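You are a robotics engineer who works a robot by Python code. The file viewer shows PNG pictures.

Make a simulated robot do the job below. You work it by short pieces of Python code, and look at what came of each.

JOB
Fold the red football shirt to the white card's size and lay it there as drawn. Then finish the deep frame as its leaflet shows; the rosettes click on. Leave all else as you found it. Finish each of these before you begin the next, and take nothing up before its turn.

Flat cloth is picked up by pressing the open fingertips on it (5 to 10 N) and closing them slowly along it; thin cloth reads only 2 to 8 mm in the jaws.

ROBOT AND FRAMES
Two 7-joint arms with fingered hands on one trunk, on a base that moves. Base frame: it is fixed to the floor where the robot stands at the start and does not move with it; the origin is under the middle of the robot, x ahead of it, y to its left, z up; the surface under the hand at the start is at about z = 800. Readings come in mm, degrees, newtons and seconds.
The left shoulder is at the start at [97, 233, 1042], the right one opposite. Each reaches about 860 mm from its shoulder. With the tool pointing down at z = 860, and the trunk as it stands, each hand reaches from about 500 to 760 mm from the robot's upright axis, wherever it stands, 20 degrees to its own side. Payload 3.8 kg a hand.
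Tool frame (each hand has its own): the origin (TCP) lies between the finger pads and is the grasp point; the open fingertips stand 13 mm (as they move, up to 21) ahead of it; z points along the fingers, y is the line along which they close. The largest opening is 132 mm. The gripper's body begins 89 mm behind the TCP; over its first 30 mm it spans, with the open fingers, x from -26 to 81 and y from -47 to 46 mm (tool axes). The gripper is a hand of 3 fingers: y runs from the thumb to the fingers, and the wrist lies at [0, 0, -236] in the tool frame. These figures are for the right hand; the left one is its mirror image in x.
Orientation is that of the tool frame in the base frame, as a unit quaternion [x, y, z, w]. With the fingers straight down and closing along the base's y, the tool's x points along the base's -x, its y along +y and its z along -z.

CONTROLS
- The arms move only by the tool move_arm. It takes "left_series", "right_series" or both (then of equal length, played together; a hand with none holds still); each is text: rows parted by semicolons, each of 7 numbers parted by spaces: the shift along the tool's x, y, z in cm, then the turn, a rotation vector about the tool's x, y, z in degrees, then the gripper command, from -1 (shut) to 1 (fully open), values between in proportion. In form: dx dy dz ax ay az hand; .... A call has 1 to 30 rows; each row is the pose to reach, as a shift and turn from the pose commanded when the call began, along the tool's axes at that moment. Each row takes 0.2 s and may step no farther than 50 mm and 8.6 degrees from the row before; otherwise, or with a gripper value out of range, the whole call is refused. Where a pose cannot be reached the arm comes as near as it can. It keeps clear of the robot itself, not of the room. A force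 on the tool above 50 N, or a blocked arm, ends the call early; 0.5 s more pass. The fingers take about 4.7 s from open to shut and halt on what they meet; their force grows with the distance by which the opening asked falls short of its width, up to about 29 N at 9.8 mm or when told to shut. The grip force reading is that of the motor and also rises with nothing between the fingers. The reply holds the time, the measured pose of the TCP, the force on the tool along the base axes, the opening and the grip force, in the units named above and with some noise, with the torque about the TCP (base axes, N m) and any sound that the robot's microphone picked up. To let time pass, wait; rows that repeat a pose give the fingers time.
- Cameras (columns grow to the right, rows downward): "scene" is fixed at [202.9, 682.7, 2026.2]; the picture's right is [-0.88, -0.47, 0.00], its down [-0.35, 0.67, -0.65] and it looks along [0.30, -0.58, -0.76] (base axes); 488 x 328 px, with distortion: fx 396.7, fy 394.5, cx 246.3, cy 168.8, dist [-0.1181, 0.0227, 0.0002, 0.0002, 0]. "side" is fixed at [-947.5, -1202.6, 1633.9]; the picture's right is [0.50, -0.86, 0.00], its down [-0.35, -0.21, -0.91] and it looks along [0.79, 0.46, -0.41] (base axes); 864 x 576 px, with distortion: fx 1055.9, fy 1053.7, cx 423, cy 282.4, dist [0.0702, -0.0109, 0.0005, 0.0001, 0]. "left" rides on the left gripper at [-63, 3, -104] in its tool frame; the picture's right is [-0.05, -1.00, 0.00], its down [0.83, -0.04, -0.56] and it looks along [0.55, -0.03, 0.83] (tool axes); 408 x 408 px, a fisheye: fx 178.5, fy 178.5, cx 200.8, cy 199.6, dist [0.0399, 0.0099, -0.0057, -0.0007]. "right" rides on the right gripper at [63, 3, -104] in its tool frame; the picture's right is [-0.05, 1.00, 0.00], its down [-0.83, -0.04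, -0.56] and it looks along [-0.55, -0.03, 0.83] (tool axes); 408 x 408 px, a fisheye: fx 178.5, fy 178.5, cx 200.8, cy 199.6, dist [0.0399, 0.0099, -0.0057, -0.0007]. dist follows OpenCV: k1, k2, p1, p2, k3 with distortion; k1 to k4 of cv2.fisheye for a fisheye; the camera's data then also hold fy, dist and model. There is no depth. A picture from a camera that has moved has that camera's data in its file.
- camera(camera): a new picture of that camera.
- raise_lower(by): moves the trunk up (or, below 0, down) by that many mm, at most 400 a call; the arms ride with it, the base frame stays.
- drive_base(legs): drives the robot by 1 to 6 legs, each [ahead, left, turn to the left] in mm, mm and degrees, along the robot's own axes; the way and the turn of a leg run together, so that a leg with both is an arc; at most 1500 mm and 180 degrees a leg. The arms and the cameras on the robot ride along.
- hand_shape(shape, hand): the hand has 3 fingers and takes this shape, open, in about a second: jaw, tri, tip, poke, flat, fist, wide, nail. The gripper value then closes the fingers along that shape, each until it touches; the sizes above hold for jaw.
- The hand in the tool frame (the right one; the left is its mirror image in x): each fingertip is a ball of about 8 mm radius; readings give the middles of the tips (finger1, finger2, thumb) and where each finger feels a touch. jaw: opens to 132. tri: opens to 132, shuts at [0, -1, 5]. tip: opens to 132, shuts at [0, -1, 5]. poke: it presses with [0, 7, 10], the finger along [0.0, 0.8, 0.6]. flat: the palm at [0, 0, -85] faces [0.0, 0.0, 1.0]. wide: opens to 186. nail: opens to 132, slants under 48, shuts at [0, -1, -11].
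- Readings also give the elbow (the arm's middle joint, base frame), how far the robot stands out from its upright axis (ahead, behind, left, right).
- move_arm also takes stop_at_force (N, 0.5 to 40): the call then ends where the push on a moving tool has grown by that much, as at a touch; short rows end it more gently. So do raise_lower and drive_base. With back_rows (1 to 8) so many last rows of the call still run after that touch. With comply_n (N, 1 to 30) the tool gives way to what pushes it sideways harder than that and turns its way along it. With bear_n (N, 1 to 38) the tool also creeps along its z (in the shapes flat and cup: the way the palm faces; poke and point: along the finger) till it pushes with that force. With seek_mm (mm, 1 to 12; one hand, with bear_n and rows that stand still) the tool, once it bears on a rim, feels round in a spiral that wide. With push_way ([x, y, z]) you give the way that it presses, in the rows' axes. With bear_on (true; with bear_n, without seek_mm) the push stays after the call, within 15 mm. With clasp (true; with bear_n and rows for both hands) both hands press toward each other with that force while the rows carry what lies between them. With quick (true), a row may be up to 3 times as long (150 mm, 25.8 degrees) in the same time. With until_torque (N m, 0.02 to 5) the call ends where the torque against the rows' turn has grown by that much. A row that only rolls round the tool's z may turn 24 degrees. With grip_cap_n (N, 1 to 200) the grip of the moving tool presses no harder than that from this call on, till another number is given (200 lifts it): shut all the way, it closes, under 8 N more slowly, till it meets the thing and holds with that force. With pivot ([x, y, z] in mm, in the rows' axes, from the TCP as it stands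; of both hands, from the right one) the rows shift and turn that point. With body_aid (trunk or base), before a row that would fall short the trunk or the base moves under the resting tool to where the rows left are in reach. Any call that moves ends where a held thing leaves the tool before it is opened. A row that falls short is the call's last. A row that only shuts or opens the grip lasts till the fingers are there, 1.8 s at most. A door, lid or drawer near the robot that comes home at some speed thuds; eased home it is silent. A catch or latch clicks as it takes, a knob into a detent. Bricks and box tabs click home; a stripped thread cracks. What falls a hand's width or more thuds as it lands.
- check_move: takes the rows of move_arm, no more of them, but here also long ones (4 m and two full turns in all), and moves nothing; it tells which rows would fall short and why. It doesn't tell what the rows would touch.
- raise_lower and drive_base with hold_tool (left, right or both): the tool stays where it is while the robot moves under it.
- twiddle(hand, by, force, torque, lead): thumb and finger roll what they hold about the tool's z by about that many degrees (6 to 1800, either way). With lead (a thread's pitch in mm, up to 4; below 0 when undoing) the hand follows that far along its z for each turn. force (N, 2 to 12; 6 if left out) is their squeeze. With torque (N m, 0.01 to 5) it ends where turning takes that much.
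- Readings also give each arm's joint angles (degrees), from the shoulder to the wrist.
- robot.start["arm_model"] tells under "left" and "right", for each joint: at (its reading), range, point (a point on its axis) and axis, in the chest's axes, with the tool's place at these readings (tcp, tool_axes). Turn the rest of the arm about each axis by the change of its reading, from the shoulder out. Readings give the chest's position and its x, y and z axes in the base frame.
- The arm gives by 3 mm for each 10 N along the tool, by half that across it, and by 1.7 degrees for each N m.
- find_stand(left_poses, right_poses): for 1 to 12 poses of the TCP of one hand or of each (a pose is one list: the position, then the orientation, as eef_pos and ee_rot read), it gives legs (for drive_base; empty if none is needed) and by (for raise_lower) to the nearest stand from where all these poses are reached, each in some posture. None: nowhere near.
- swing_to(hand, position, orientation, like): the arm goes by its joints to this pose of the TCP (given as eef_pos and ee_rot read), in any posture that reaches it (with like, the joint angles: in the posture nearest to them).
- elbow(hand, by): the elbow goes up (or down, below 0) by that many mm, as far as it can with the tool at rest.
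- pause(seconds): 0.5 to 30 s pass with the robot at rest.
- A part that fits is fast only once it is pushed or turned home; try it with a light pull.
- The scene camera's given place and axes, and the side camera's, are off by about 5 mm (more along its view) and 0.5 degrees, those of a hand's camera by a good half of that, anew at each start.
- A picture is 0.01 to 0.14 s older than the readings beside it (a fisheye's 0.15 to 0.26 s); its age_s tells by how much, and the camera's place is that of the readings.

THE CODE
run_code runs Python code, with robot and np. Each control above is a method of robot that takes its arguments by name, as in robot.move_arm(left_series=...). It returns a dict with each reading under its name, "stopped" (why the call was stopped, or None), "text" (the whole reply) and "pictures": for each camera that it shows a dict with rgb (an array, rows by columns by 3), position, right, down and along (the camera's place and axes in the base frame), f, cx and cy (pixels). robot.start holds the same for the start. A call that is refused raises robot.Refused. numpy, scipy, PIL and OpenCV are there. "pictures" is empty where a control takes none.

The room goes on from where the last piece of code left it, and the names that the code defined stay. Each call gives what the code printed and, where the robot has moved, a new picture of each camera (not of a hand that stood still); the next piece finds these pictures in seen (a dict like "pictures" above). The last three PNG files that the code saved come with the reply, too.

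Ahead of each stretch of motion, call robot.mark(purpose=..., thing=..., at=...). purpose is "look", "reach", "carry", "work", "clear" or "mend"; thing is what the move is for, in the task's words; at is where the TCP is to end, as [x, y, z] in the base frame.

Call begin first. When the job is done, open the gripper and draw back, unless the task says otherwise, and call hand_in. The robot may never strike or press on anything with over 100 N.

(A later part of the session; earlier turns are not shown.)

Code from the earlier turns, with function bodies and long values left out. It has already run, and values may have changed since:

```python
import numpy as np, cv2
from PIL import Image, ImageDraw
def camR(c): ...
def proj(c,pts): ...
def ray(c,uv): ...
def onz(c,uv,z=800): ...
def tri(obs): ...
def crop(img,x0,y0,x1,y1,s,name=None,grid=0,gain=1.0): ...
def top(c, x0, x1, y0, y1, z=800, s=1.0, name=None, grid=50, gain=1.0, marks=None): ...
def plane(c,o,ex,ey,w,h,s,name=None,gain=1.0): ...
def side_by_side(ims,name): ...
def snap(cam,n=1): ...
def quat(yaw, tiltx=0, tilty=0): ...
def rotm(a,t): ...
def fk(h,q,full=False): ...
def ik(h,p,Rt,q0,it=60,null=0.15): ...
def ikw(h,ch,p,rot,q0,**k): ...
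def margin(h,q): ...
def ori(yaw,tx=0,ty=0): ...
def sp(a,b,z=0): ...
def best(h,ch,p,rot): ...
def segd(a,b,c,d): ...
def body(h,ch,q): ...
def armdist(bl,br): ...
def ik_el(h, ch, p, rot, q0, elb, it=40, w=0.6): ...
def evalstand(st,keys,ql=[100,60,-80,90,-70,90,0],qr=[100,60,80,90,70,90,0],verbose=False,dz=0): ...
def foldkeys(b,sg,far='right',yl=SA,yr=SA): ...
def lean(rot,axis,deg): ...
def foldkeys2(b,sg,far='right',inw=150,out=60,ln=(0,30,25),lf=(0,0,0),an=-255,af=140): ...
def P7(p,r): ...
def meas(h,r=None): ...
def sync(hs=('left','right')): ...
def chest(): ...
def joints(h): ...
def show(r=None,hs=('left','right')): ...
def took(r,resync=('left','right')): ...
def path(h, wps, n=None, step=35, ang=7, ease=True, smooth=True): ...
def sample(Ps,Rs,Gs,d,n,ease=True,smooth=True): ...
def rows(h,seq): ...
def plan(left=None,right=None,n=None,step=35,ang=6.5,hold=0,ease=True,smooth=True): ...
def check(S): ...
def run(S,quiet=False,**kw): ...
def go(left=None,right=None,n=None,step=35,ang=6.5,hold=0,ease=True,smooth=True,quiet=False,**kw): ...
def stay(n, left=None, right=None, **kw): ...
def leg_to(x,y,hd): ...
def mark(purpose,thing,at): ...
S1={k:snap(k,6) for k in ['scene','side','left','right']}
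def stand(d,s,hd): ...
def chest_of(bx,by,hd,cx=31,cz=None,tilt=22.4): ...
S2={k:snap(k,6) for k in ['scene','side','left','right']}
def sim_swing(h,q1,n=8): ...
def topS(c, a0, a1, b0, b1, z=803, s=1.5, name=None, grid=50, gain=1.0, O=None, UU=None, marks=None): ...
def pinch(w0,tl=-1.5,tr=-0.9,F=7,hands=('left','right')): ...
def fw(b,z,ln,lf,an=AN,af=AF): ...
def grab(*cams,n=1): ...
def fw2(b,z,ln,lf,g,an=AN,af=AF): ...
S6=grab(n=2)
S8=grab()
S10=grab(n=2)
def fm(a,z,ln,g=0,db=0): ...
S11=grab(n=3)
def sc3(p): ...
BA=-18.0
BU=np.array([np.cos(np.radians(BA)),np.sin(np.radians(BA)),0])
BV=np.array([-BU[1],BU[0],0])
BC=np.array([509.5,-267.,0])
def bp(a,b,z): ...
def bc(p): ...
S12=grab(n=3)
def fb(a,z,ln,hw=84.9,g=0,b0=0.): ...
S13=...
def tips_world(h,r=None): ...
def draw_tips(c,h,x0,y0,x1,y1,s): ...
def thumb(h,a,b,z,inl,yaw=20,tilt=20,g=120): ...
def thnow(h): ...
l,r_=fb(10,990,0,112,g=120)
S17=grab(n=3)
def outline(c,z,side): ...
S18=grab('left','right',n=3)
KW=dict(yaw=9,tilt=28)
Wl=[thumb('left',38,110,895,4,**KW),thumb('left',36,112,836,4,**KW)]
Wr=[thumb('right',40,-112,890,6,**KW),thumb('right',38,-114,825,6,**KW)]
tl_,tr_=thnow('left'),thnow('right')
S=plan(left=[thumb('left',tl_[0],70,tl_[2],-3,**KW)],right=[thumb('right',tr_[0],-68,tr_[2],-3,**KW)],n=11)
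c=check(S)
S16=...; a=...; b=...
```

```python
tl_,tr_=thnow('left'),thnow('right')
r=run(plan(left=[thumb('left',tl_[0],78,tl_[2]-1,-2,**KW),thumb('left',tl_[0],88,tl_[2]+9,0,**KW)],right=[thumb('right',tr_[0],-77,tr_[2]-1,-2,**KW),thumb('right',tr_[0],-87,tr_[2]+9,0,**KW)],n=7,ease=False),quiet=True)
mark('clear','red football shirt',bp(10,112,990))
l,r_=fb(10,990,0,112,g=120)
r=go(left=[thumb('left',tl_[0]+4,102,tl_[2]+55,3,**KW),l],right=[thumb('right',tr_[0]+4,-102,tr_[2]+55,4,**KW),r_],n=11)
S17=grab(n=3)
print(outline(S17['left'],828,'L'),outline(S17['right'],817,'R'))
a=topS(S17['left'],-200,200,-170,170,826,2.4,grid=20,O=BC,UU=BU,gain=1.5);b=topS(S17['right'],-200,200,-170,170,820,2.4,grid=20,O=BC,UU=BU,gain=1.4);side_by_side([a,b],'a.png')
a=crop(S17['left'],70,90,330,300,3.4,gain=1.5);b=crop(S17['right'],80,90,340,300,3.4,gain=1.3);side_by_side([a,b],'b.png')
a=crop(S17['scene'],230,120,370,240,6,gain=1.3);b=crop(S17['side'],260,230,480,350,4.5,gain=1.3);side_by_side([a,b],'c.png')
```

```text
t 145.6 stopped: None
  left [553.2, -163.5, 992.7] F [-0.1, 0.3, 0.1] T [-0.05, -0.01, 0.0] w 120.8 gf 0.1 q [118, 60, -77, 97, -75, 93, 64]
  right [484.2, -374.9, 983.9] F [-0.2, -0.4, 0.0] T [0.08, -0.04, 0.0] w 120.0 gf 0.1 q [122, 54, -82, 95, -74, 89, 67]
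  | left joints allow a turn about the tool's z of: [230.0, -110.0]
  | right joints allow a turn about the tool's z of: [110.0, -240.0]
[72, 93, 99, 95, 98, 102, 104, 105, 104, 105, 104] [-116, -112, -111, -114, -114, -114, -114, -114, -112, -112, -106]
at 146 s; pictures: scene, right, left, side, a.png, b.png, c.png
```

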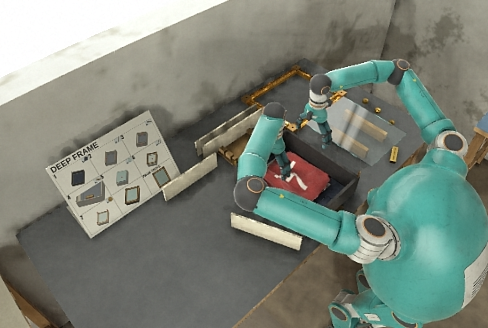

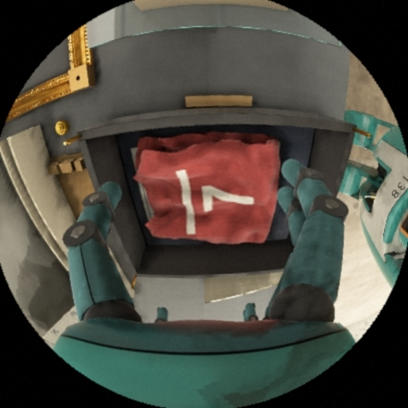

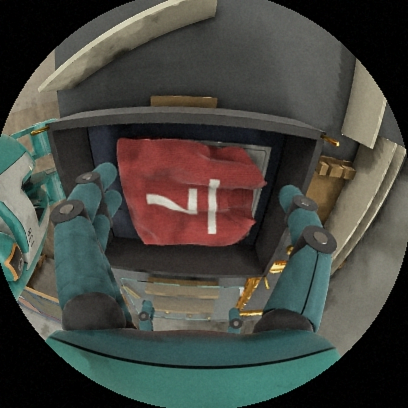

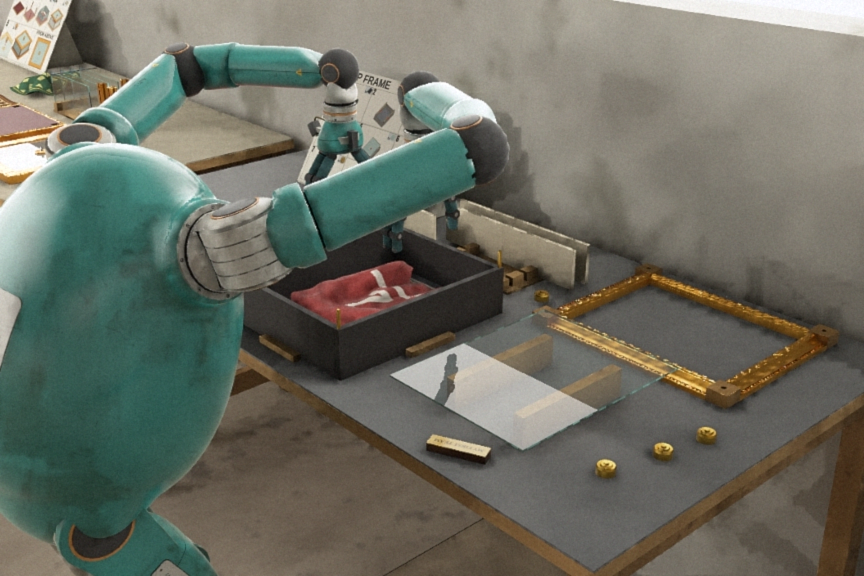

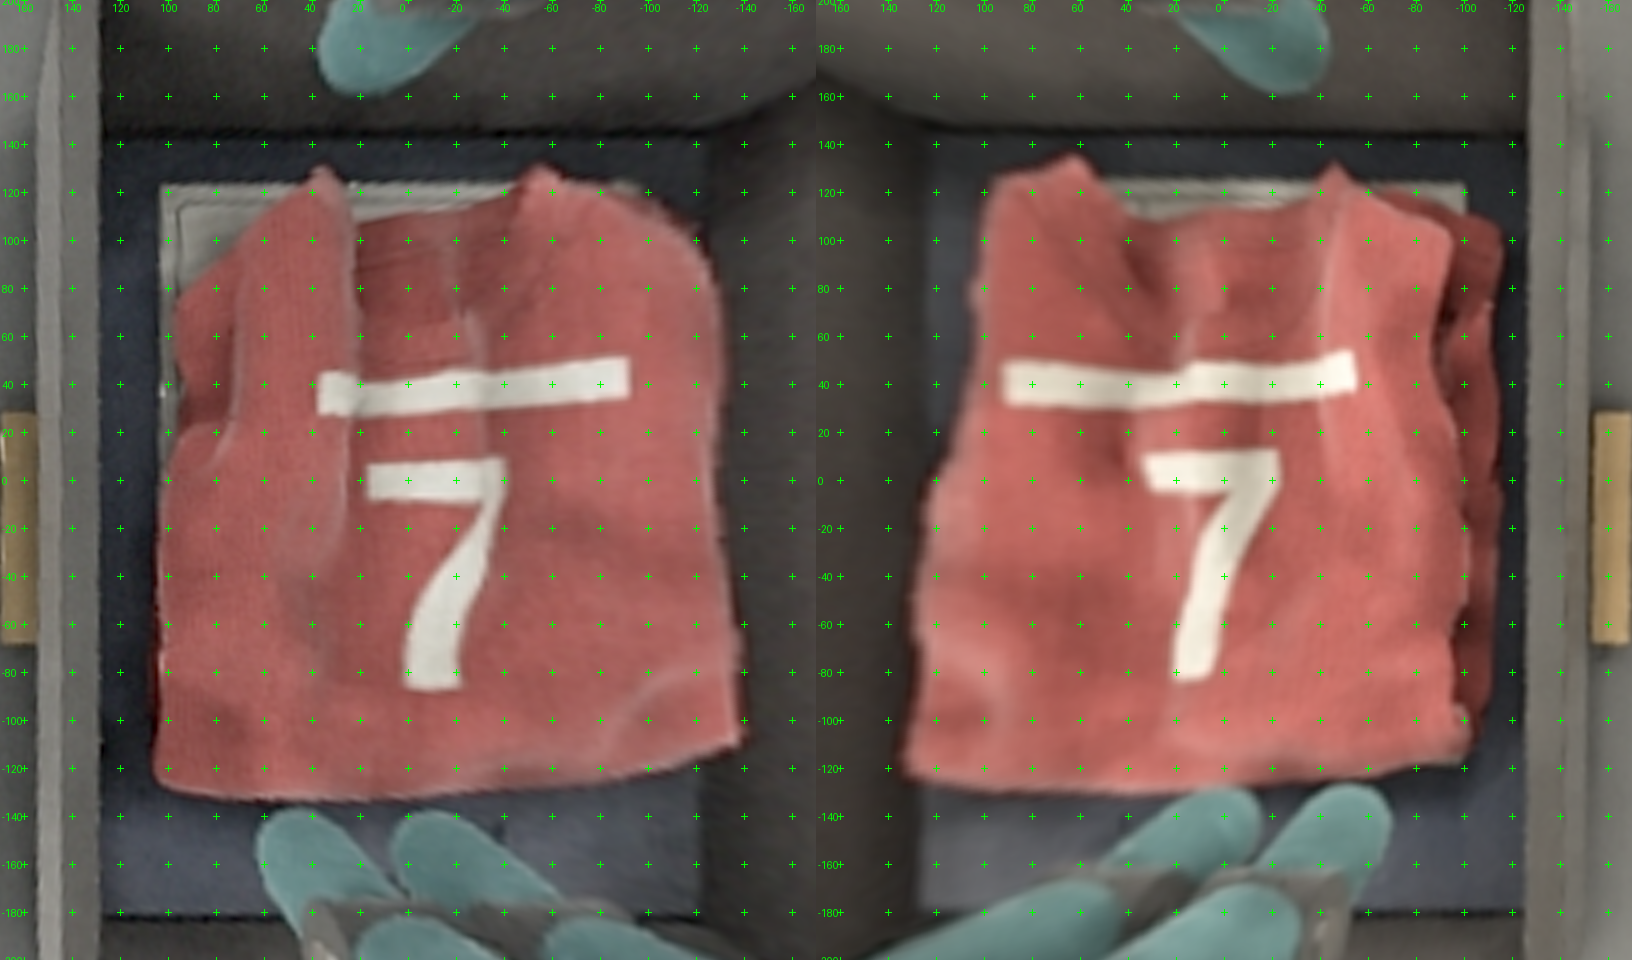

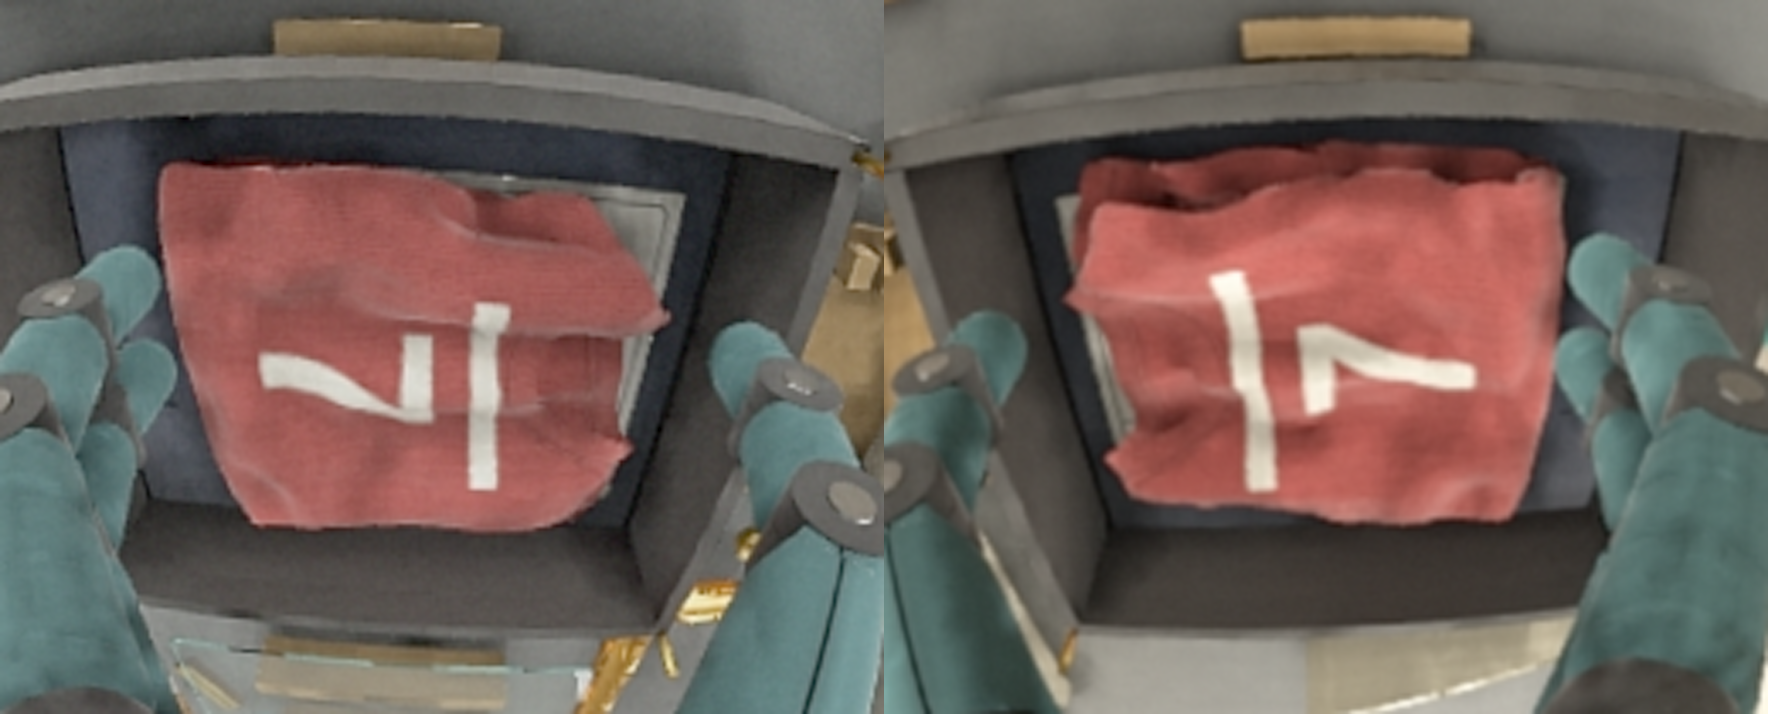

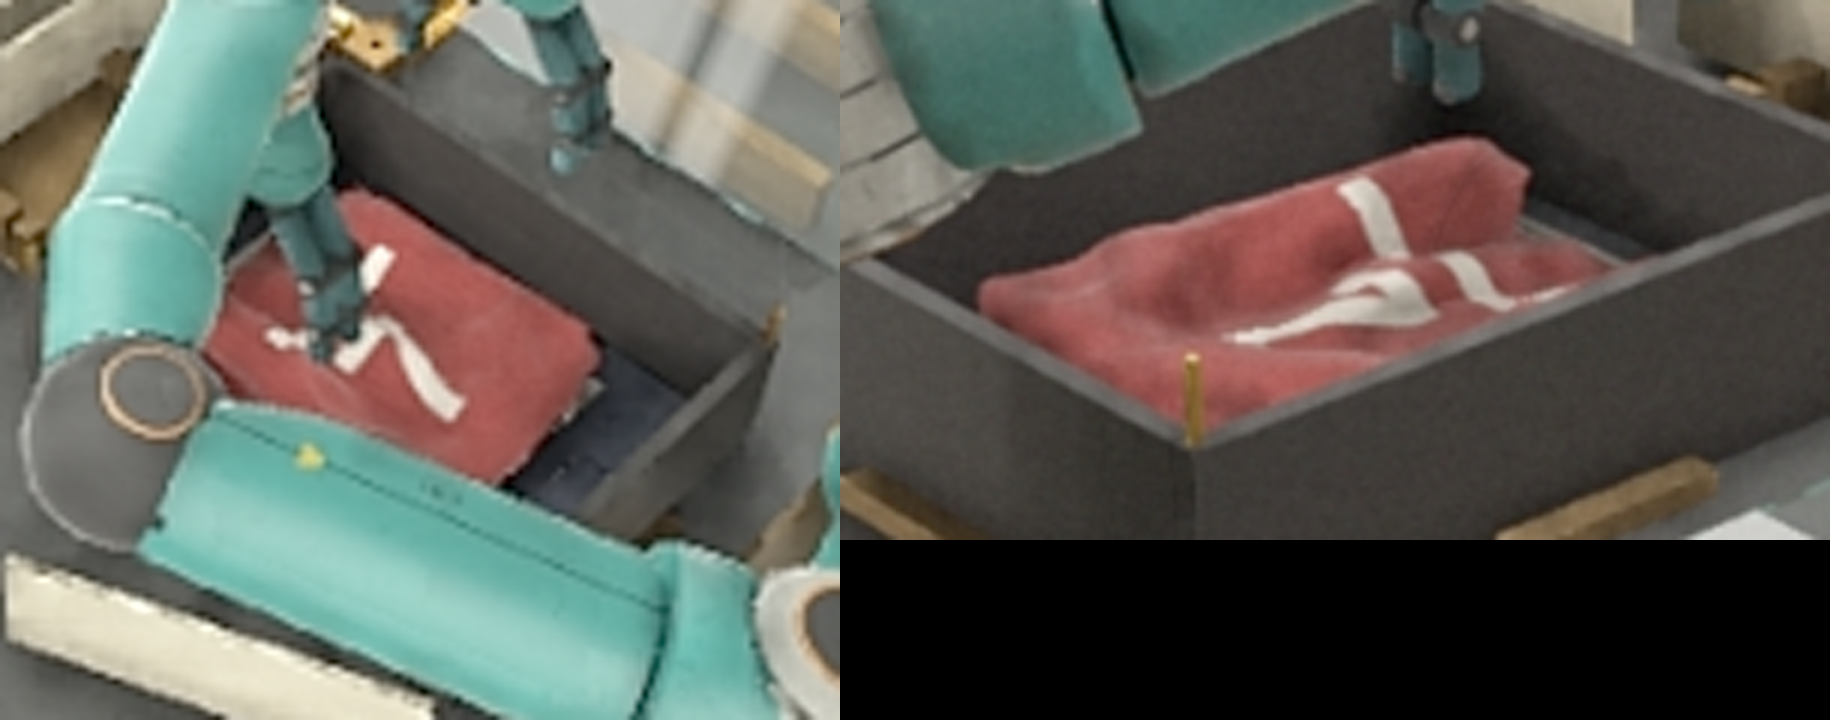

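```python
def onb(c,uv,b):
    v=ray(c,uv);p=np.asarray(c['position']);return p+v*((b-(p-BC)@BV)/(v@BV))
def ona(c,uv,a):
    v=ray(c,uv);p=np.asarray(c['position']);return p+v*((a-(p-BC)@BU)/(v@BU))
for px in [(1475,138),(1350,178),(1230,210),(1110,240),(990,278)]:
    uv=(260+(px[0]-840)/4.5,230+px[1]/4.5);print([bc(onb(S17['side'],uv,b)) for b in (50,60,70)])
for px in [(1135,497),(1240,492),(1300,505),(1370,518)]:
    uv=(80+(px[0]-884)/3.4,90+px[1]/3.4);print([bc(onb(S17['right'],uv,b)) for b in (50,60,70)])
```

```text
[array([ 92.8,  50. , 856.6]), array([101.4,  60. , 851. ]), array([109.9,  70. , 845.5])]
[array([ 25.3,  50. , 857.9]), array([ 33.4,  60. , 852.4]), array([ 41.4,  70. , 846.8])]
[array([-36.8,  50. , 861.9]), array([-29.1,  60. , 856.4]), array([-21.5,  70. , 850.8])]
[array([-96.3,  50. , 866.6]), array([-89.1,  60. , 861.1]), array([-81.9,  70. , 855.6])]
[array([-153.6,   50. ,  867.8]), array([-146.8,   60. ,  862.2]), array([-140.1,   70. ,  856.7])]
[array([102.1,  50. , 866.1]), array([106.5,  60. , 856.1]), array([110.9,  70. , 846.1])]
[array([ 45.8,  50. , 863.9]), array([ 47.6,  60. , 853.8]), array([ 49.4,  70. , 843.7])]
[array([ 14.6,  50. , 874.8]), array([ 15. ,  60. , 865.1]), array([ 15.4,  70. , 855.5])]
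[array([-19.8,  50. , 885.9]), array([-20.9,  60. , 876.8]), array([-22. ,  70. , 867.7])]
at 146 s; pictures: none, as the robot has not moved
```

```python
a=crop(S12['left'],195,0,280,220,5,grid=10,gain=1.1);b=crop(S12['right'],125,70,200,200,7,grid=10,gain=1.0);side_by_side([a,b],'a.png')
crop(S10['side'],340,170,610,310,6,'b.png',grid=10,gain=1.1)
crop(S1['scene'],150,95,280,210,10,'c.png',grid=10,gain=1.0)
```

```text
at 146 s; pictures: a.png, b.png, c.png
```

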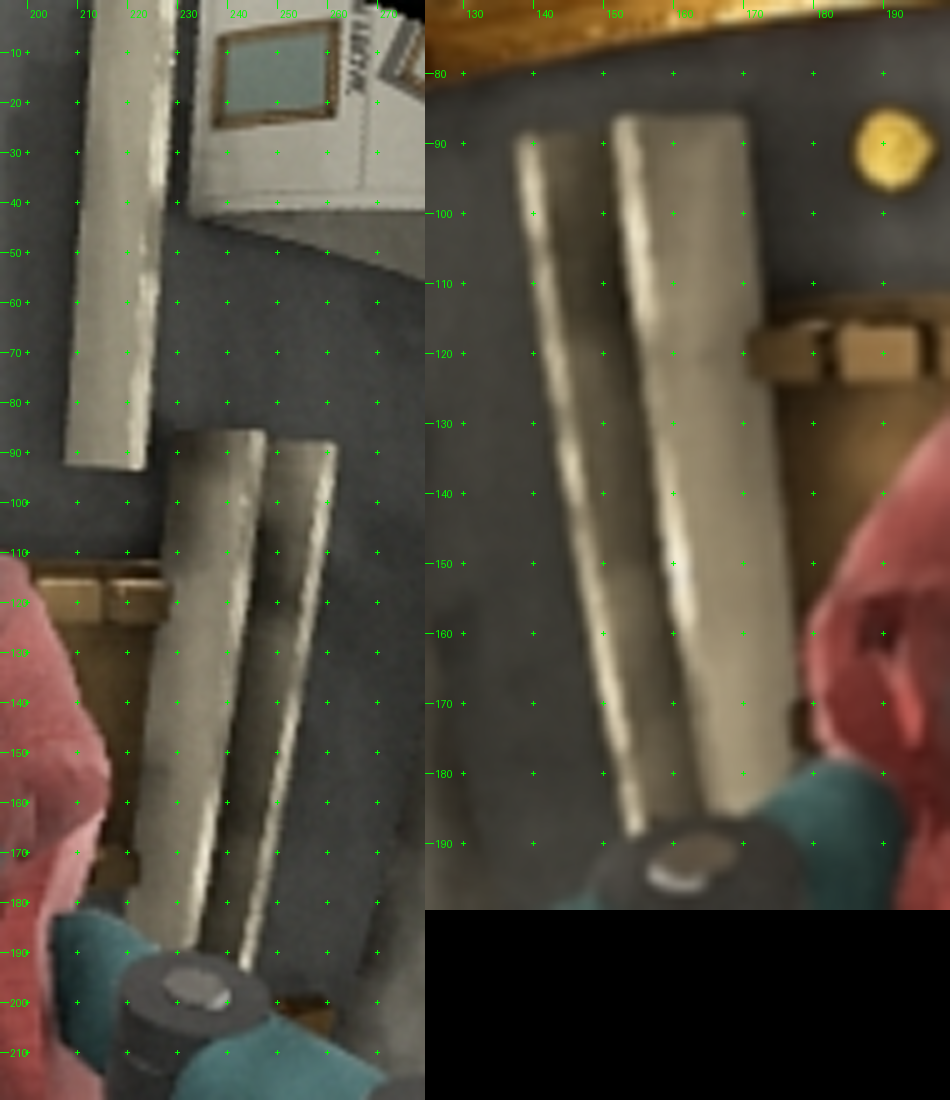

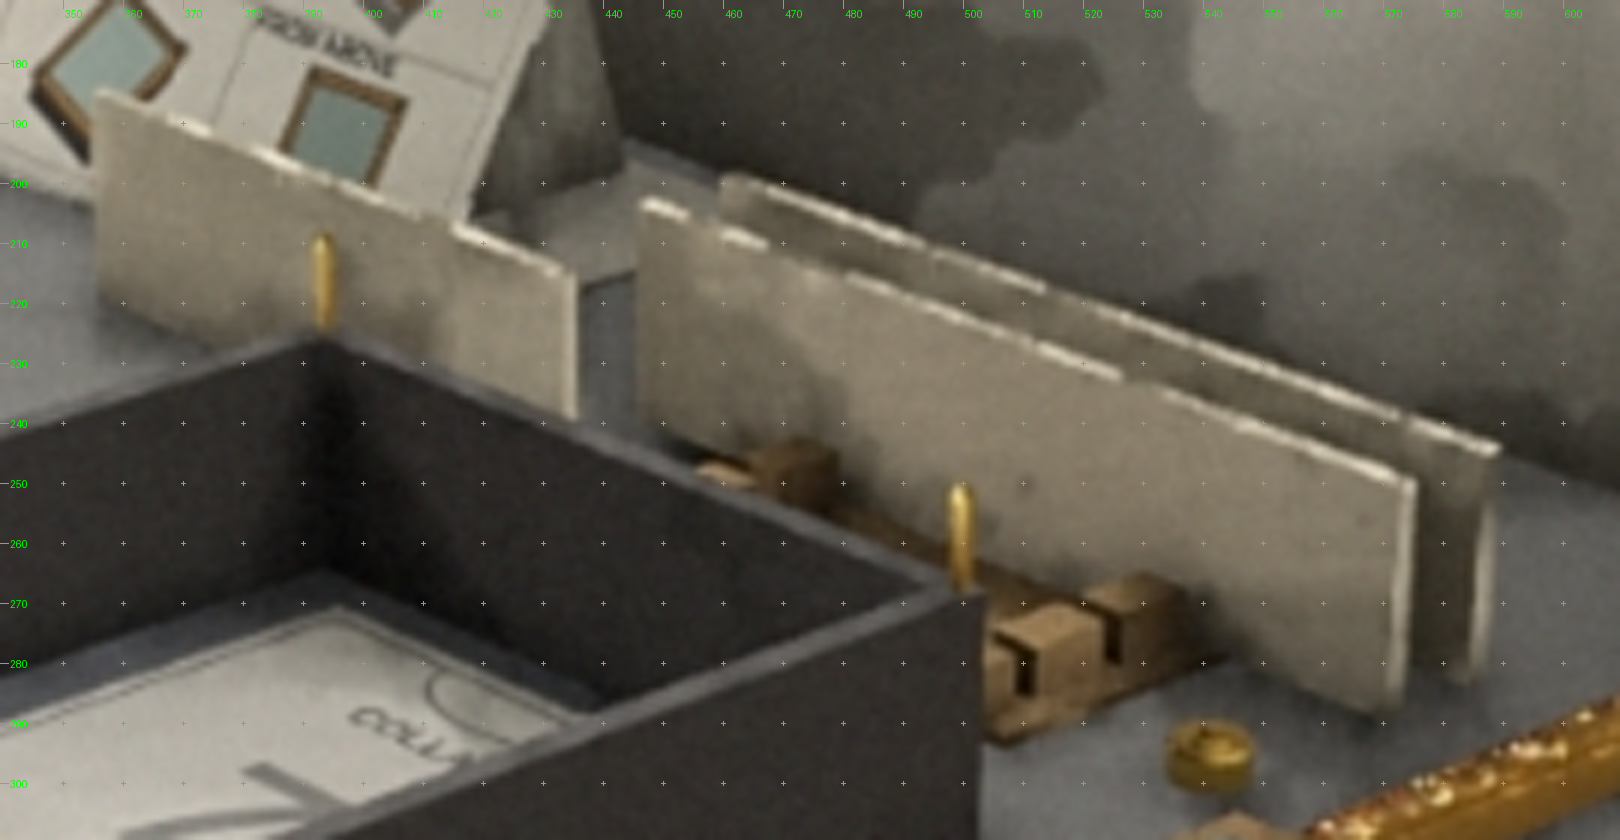

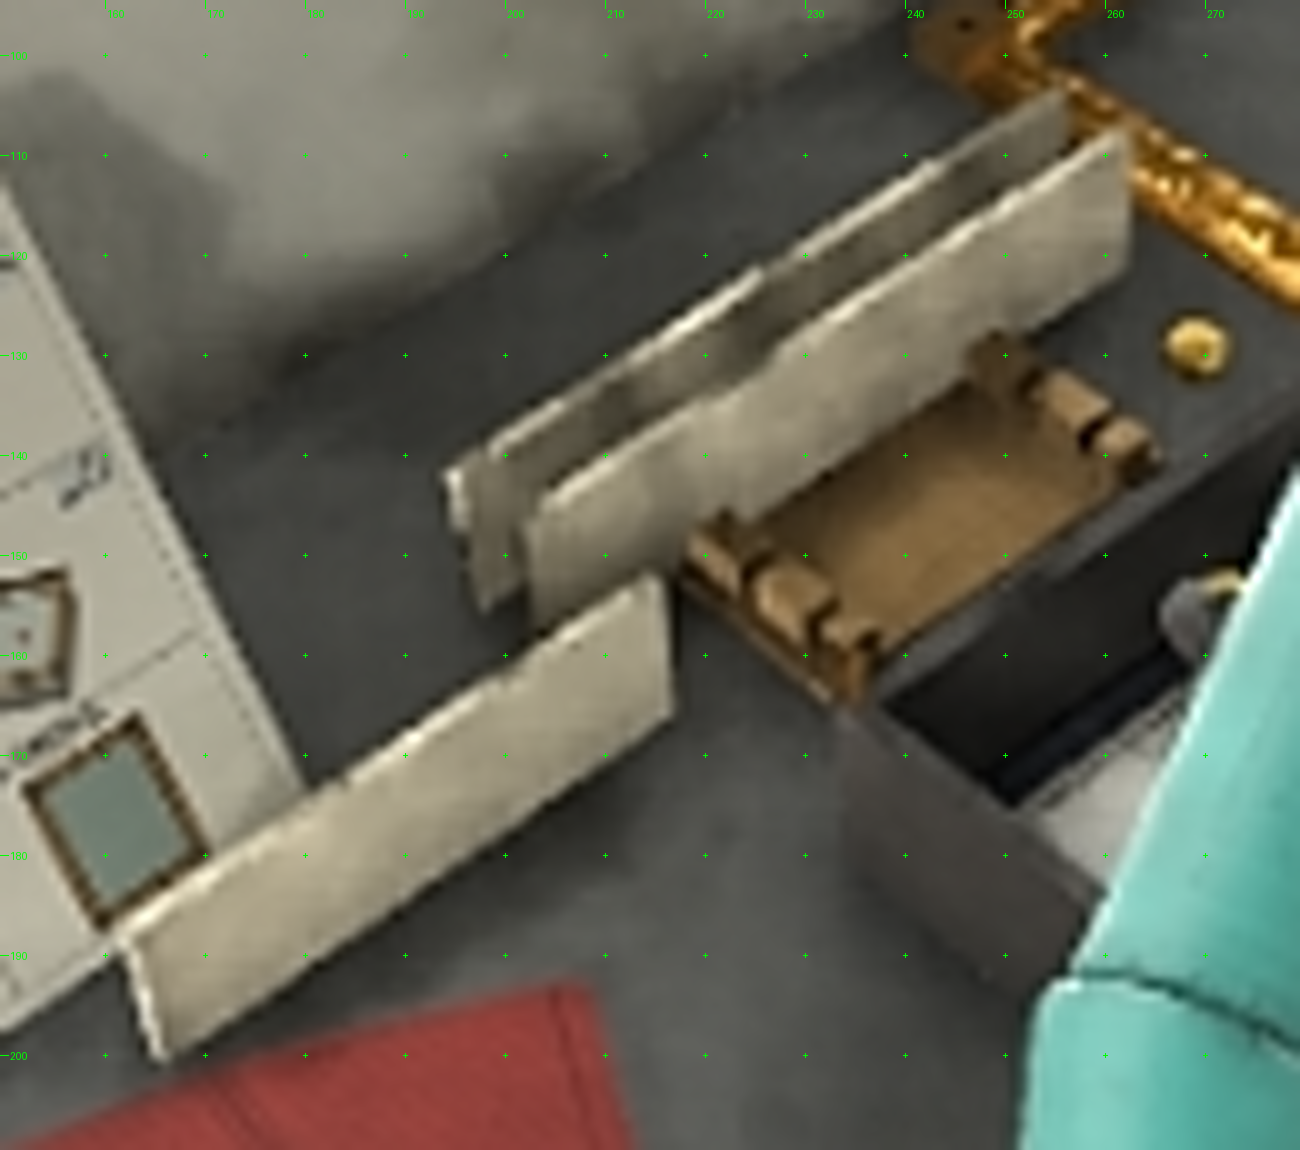

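```python
sd,sc=S10['side'],S1['scene']
T={}
for nm,obs in [('L1 left top',[(S12['left'],(246.3,85.7)),(sd,(447.3,203)),(sc,(202.7,145.8))]),
               ('L1 right top',[(S12['right'],(153,86)),(sd,(574,250)),(sc,(261.3,107.8))]),
               ('L2 left top',[(S12['left'],(260.7,88.3)),(sd,(461,198.8)),(sc,(194.5,142))]),
               ('L2 right top',[(S12['right'],(139,89)),(sd,(588,244.3)),(sc,(255.2,103.7))]),
               ('L1 right bot',[(S12['right'],(170,86.3)),(sd,(571,288.5)),(sc,(262.3,121.5))]),
               ('S1 left top',[(sd,(356.3,184.5)),(sc,(161.7,187.5))]),
               ('S1 right top',[(S12['left'],(222.3,93.3)),(sd,(434.5,215.3)),(sc,(215,152))]),
               ('S1 right bot',[(S12['left'],(207.5,92.3)),(sc,(216.7,166))]),
               ('S1 left bot',[(sd,(356,219.5)),(sc,(165.8,200.5))]),
               ('S2 far top',[(S1['left'],(158.7,17.5)),(sd,(289,227)),(S10['scene'],(230.7,212.8))]),
               ('S2 near top',[(S1['left'],(170,178)),(sd,(210,274)),(S10['scene'],(302,235.5))]),
               ]:
    p,e=tri(obs);T[nm]=p;print(nm,bc(p),e)
print('L1',np.linalg.norm(T['L1 left top']-T['L1 right top']),'L2',np.linalg.norm(T['L2 left top']-T['L2 right top']),'S1',np.linalg.norm(T['S1 left top']-T['S1 right top']),'S2',np.linalg.norm(T['S2 far top']-T['S2 near top']))
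a=topS(S17['left'],100,420,-200,450,878,1.5,grid=20,O=BC,UU=BU,gain=1.3);b=topS(S17['right'],100,420,-250,200,872,1.5,grid=20,O=BC,UU=BU,gain=1.1);side_by_side([a,b],'a.png')
a=topS(S13['left'],-210,170,100,170,816,4,grid=10,O=BC,UU=BU,gain=2);b=topS(S13['right'],-210,170,-170,-100,812,4,grid=10,O=BC,UU=BU,gain=2)
c=topS(S16['left'],-210,170,100,170,819,4,grid=10,O=BC,UU=BU,gain=2);d=topS(S16['right'],-210,170,-170,-100,811,4,grid=10,O=BC,UU=BU,gain=2);side_by_side([a,c,b,d],'b.png')
```

```text
L1 left top [325.7 169.1 887.2] [5.5 4.1 3.7]
L1 right top [ 328.4 -174.1  882.9] [4.  2.9 1.4]
L2 left top [369.6 172.8 883.2] [4.7 3.4 1.5]
L2 right top [ 367.2 -174.   883.7] [3.7 2.1 1.8]
L1 right bot [ 323.3 -174.7  805.2] [3.7 1.1 3.1]
S1 left top [272.7 407.8 876.6] [1.8 1.8]
S1 right top [272.5 148.6 877.5] [4.2 4.  1.5]
S1 right bot [270.7 147.3 794.5] [1.5 1.5]
S1 left bot [269.2 406.8 795.8] [2.7 2.7]
S2 far top [ 15.3 301.6 874. ] [2.6 2.  2.1]
S2 near top [-224.5  200.   877.7] [5.3 4.6 6.9]
L1 343.2084036155303 L2 346.79675276407687 S1 259.23982025132267 S2 260.4698544519882
at 146 s; pictures: a.png, b.png
```

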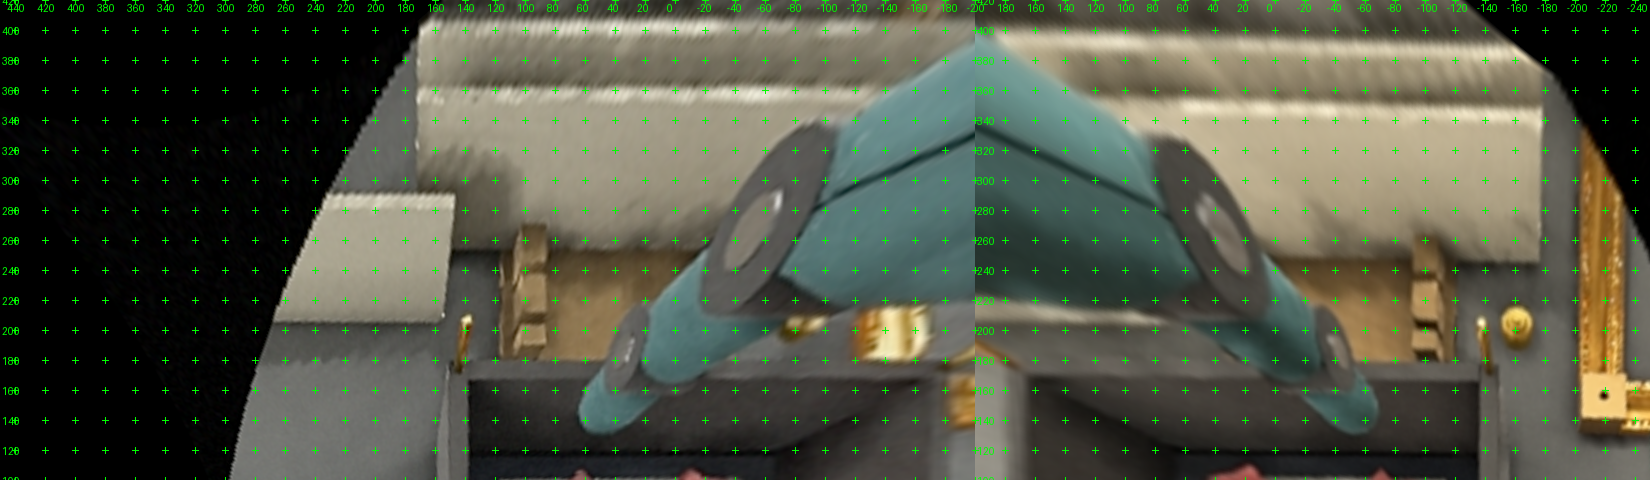

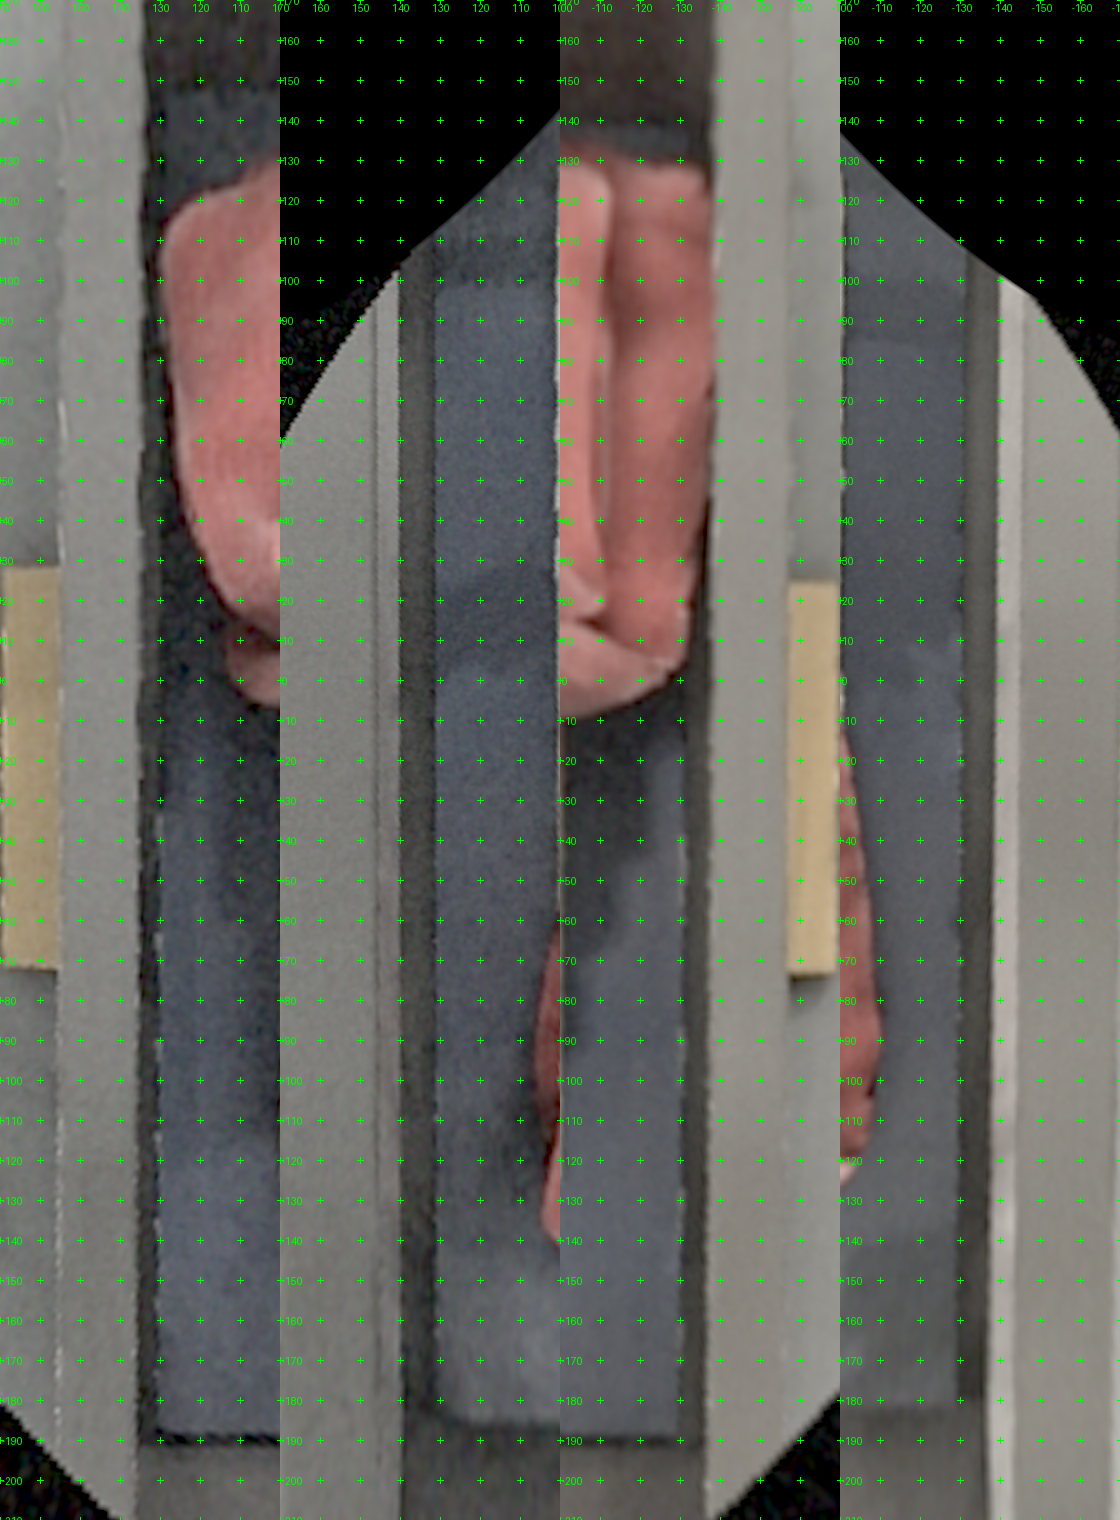

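```python
def toolcam(h):
    c=dict(S17[h]);p,ro=meas(h);Rm=ro.as_matrix()
    c['position']=Rm.T@(np.asarray(c['position'])-p)
    for k in ('right','down','along'): c[k]=Rm.T@np.asarray(c[k])
    return c
TC={h:toolcam(h) for h in ('left','right')}
print({k:np.round(TC['right'][k],3) for k in ('position','right','down','along')})
def toolview(img,h,x,name=None,s=6):
    c=dict(TC[h]);c['rgb']=img['rgb']
    im=plane(c,[x,-90,-70],[0,1,0],[0,0,1],180,95,s,gain=1.2);d=ImageDraw.Draw(im)
    for y in range(-80,81,10):
        d.text(((y+90)*s-6,0),str(y),fill=(0,255,0))
        for z in range(-60,21,10):
            U_,V_=(y+90)*s,(z+70)*s;d.line([(U_-3,V_),(U_+3,V_)],fill=(0,255,0));d.line([(U_,V_-3),(U_,V_+3)],fill=(0,255,0))
    for z in range(-60,21,10): d.text((0,(z+70)*s-5),str(z),fill=(0,255,0))
    return im
ims=[toolview(S8['right'],'right',0,s=5),toolview(S6['right'],'right',0,s=5),toolview(S8['right'],'right',9,s=5),toolview(S6['right'],'right',9,s=5)]
o=Image.new('RGB',(ims[0].width*2,ims[0].height*2))
for i,m in enumerate(ims): o.paste(m,((i%2)*m.width,(i//2)*m.height))
o.save('a.png')
crop(S11['side'],235,60,300,130,12,'b.png',gain=1.3)
```

```text
{'position': array([  62.347,    3.889, -105.1  ]), 'right': array([-0.051,  0.999, -0.001]), 'down': array([-0.831, -0.043, -0.554]), 'along': array([-0.554, -0.028,  0.832])}
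at 146 s; pictures: a.png, b.png
```

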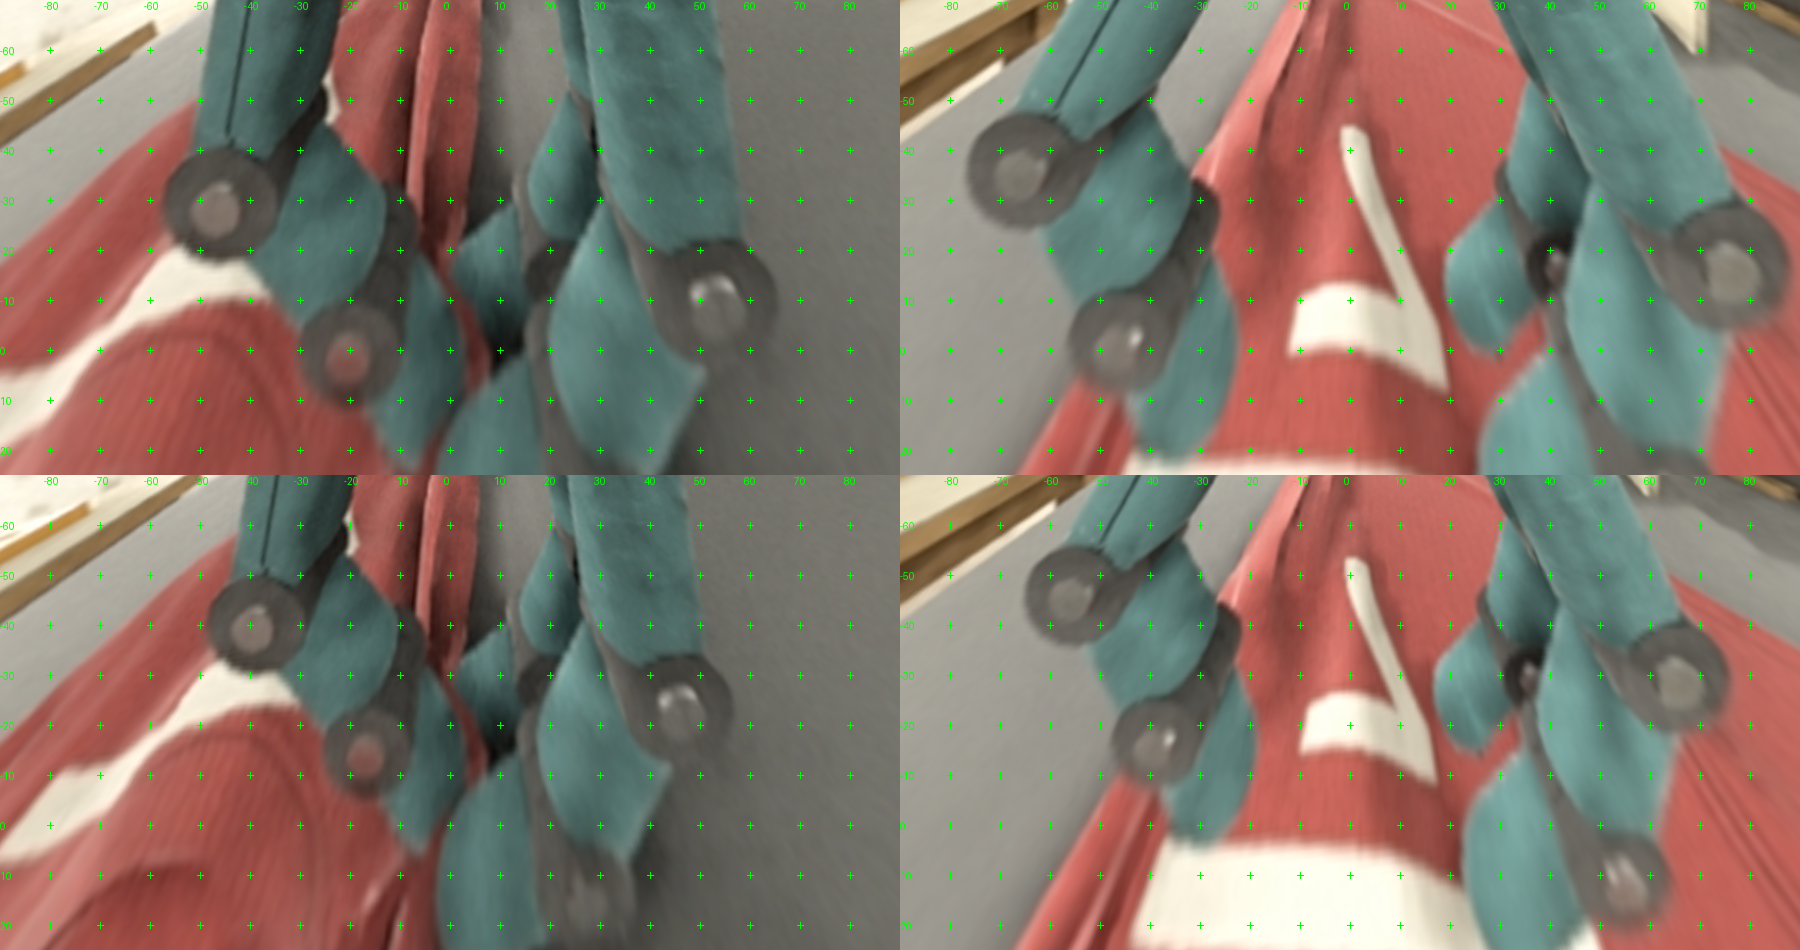

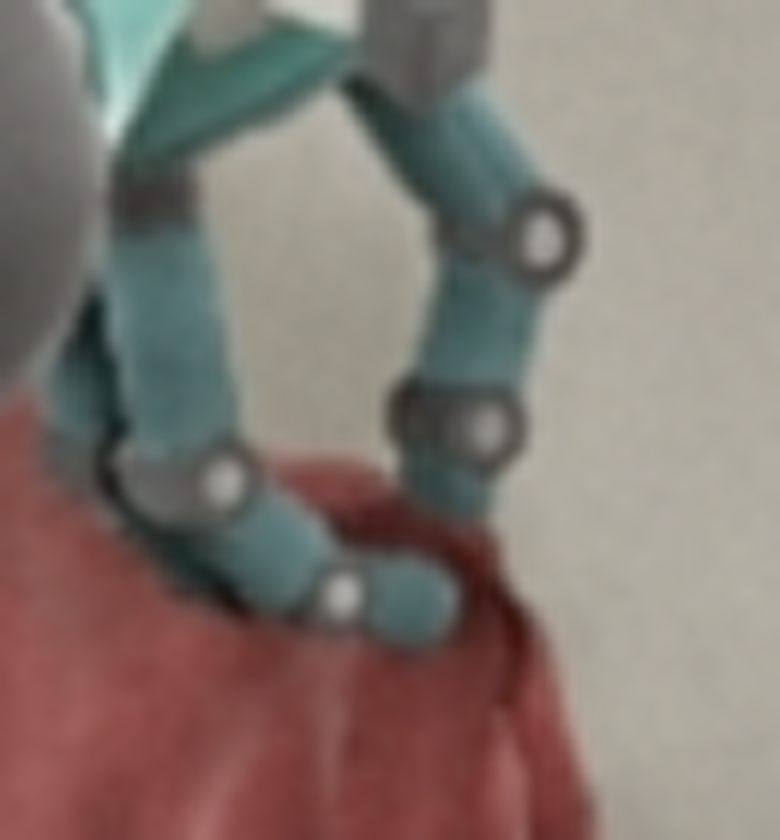

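```python
def bstand(d,b,hd):
    p=bp(-262-d,b,0);return float(p[0]),float(p[1]),BA+hd
def evalone(st,h,keys,q0,verbose=False):
    ch=chest_of(*st);q=np.array(q0,float);out=[]
    for nm,p,ro in keys:
        q1,e,a=ikw(h,ch,p,ro,q,it=35,null=0.08)
        if e>1.5 or a>1:
            best_=None
            for d7 in (-90,90):
                qq=np.array(q0,float);qq[6]+=d7
                q2,e2,a2=ikw(h,ch,p,ro,qq,it=35,null=0.08)
                if e2<1.5 and a2<1: q1,e,a=q2,e2,a2;break
        if e>1.5 or a>1: out.append(nm+':X');continue
        q=q1;out.append('%s:%d/%d'%(nm,q[3],q[6]) if not verbose else '%s:%s'%(nm,np.round(q).astype(int).tolist()))
    return ' '.join(out)
K=[('L1',bp(327,0,882),ori(BA+90)),('L2',bp(368,0,882),ori(BA+90)),('L2up',bp(350,0,1010),ori(BA+90)),('gL',bp(-20,135,900),ori(BA)),('gR',bp(-20,-135,900),ori(BA)),
   ('S1',bp(272,278,877),ori(BA+90)),('gF',bp(151,0,900),ori(BA+90)),('S2',bp(-105,251,877),ori(BA+22)),('gN',bp(-191,0,900),ori(BA+90))]
for d in (185,):
  for b in (100,170,240,310,380):
    for hd in (-40,-55,-70):
        print(d,b,hd,evalone(bstand(d,b,hd),'left',K,[115,55,-75,80,-78,90,64]))
```

```text
185 100 -40 L1:35/40 L2:X L2up:X gL:X gR:104/23 S1:80/34 gF:98/81 S2:X gN:X
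185 100 -55 L1:61/48 L2:39/36 L2up:42/39 gL:X gR:120/30 S1:86/26 gF:110/82 S2:X gN:X
185 100 -70 L1:71/44 L2:55/35 L2up:56/40 gL:X gR:132/33 S1:84/3 gF:117/67 S2:X gN:X
185 170 -40 L1:X L2:X L2up:X gL:138/20 gR:88/19 S1:81/43 gF:86/82 S2:X gN:132/150
185 170 -55 L1:48/49 L2:X L2up:12/29 gL:X gR:105/27 S1:89/37 gF:102/86 S2:X gN:X
185 170 -70 L1:64/49 L2:45/39 L2up:47/42 gL:X gR:120/32 S1:90/21 gF:111/81 S2:X gN:X
185 240 -40 L1:X L2:X L2up:X gL:129/25 gR:67/11 S1:78/50 gF:72/80 S2:X gN:117/143
185 240 -55 L1:19/40 L2:X L2up:X gL:141/27 gR:88/22 S1:89/47 gF:90/87 S2:X gN:130/155
185 240 -70 L1:52/51 L2:23/35 L2up:27/38 gL:X gR:105/29 S1:92/37 gF:103/88 S2:X gN:X
185 310 -40 L1:X L2:X L2up:X gL:117/25 gR:29/-5 S1:72/54 gF:50/73 S2:X gN:100/134
185 310 -55 L1:X L2:X L2up:X gL:130/31 gR:66/14 S1:86/55 gF:75/85 S2:X gN:115/146
185 310 -70 L1:29/45 L2:X L2up:X gL:141/29 gR:87/24 S1:92/44 gF:91/89 S2:X gN:129/156
185 380 -40 L1:X L2:X L2up:X gL:102/23 gR:X S1:63/56 gF:X S2:135/67 gN:80/125
185 380 -55 L1:X L2:X L2up:X gL:118/30 gR:27/-4 S1:80/60 gF:54/79 S2:X gN:98/137
185 380 -70 L1:X L2:X L2up:X gL:131/33 gR:65/14 S1:89/55 gF:76/87 S2:X gN:113/147
at 146 s; pictures: none, as the robot has not moved
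```

```python
def support(c,base,rows_,xmax):
    im=c['rgb'];g=(im[...,1]-im[...,0]>8)&(im[...,2]-im[...,0]>3)
    for row in rows_:
        xs=np.where(g[row,:xmax])[0];u=xs.max()
        v=ray(c,(u,row));p=c['position']-np.array([base[0],base[1],0]);n=np.array([v[1],-v[0],0]);n/=np.linalg.norm(n)
        t=-(p[:2]@v[:2])/(v[:2]@v[:2]);print(row,u,'support',round(p@n),'off heading',round(np.degrees(np.arctan2(n[1],n[0]))-base[2]),'z',round(p[2]+t*v[2]))
support(S2['side'],(177,200,45.3),range(280,400,20),200)
support(S17['side'],(31,-133,-17.8),range(340,480,25),260)
K=[('L1',bp(327,20,882),ori(BA+90)),('L2',bp(368,20,882),ori(BA+90)),('L2up',bp(355,20,1000),ori(BA+90)),('gR',bp(0,-135,900),ori(BA)),('gL',bp(0,135,900),ori(BA)),('gLup',bp(0,135,1040),ori(BA))]
for d in (190,200):
  for b in (150,200,240,270):
    for hd in (-62,-72):
        print(d,b,hd,evalone(bstand(d,b,hd),'left',K,[115,55,-75,80,-78,90,64]))
```

```text
280 166 support 196 off heading -90 z 862
300 166 support 192 off heading -90 z 823
320 160 support 178 off heading -90 z 784
340 155 support 165 off heading -89 z 744
360 149 support 151 off heading -89 z 704
380 147 support 143 off heading -89 z 663
340 241 support 163 off heading -31 z 903
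365 235 support 151 off heading -31 z 861
390 229 support 139 off heading -30 z 818
415 220 support 122 off heading -29 z 775
440 208 support 101 off heading -29 z 732
465 188 support 67 off heading -27 z 690
190 150 -62 L1:62/48 L2:41/37 L2up:41/38 gR:113/26 gL:X gLup:140/0
190 150 -72 L1:68/44 L2:50/35 L2up:50/38 gR:122/28 gL:X gLup:X
190 200 -62 L1:54/49 L2:26/34 L2up:27/35 gR:103/24 gL:X gLup:137/11
190 200 -72 L1:62/48 L2:42/37 L2up:42/39 gR:112/27 gL:X gLup:140/8
190 240 -62 L1:44/48 L2:X L2up:X gR:93/22 gL:141/19 gLup:132/13
190 240 -72 L1:56/49 L2:31/36 L2up:32/38 gR:104/25 gL:X gLup:138/11
190 270 -62 L1:34/46 L2:X L2up:X gR:86/19 gL:138/23 gLup:130/20
190 270 -72 L1:50/49 L2:10/29 L2up:10/29 gR:97/23 gL:142/4 gLup:134/8
200 150 -62 L1:57/46 L2:33/33 L2up:34/34 gR:112/24 gL:X gLup:138/0
200 150 -72 L1:64/42 L2:44/32 L2up:44/35 gR:121/25 gL:X gLup:X
200 200 -62 L1:49/46 L2:X L2up:X gR:102/22 gL:142/-2 gLup:134/0
200 200 -72 L1:58/46 L2:35/33 L2up:35/35 gR:111/25 gL:X gLup:139/6
200 240 -62 L1:38/45 L2:X L2up:X gR:92/20 gL:140/17 gLup:131/13
200 240 -72 L1:51/47 L2:16/29 L2up:19/30 gR:103/23 gL:X gLup:136/9
200 270 -62 L1:24/40 L2:X L2up:X gR:84/17 gL:137/20 gLup:128/18
200 270 -72 L1:44/46 L2:X L2up:X gR:96/21 gL:142/11 gLup:133/7
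at 146 s; pictures: none, as the robot has not moved
```

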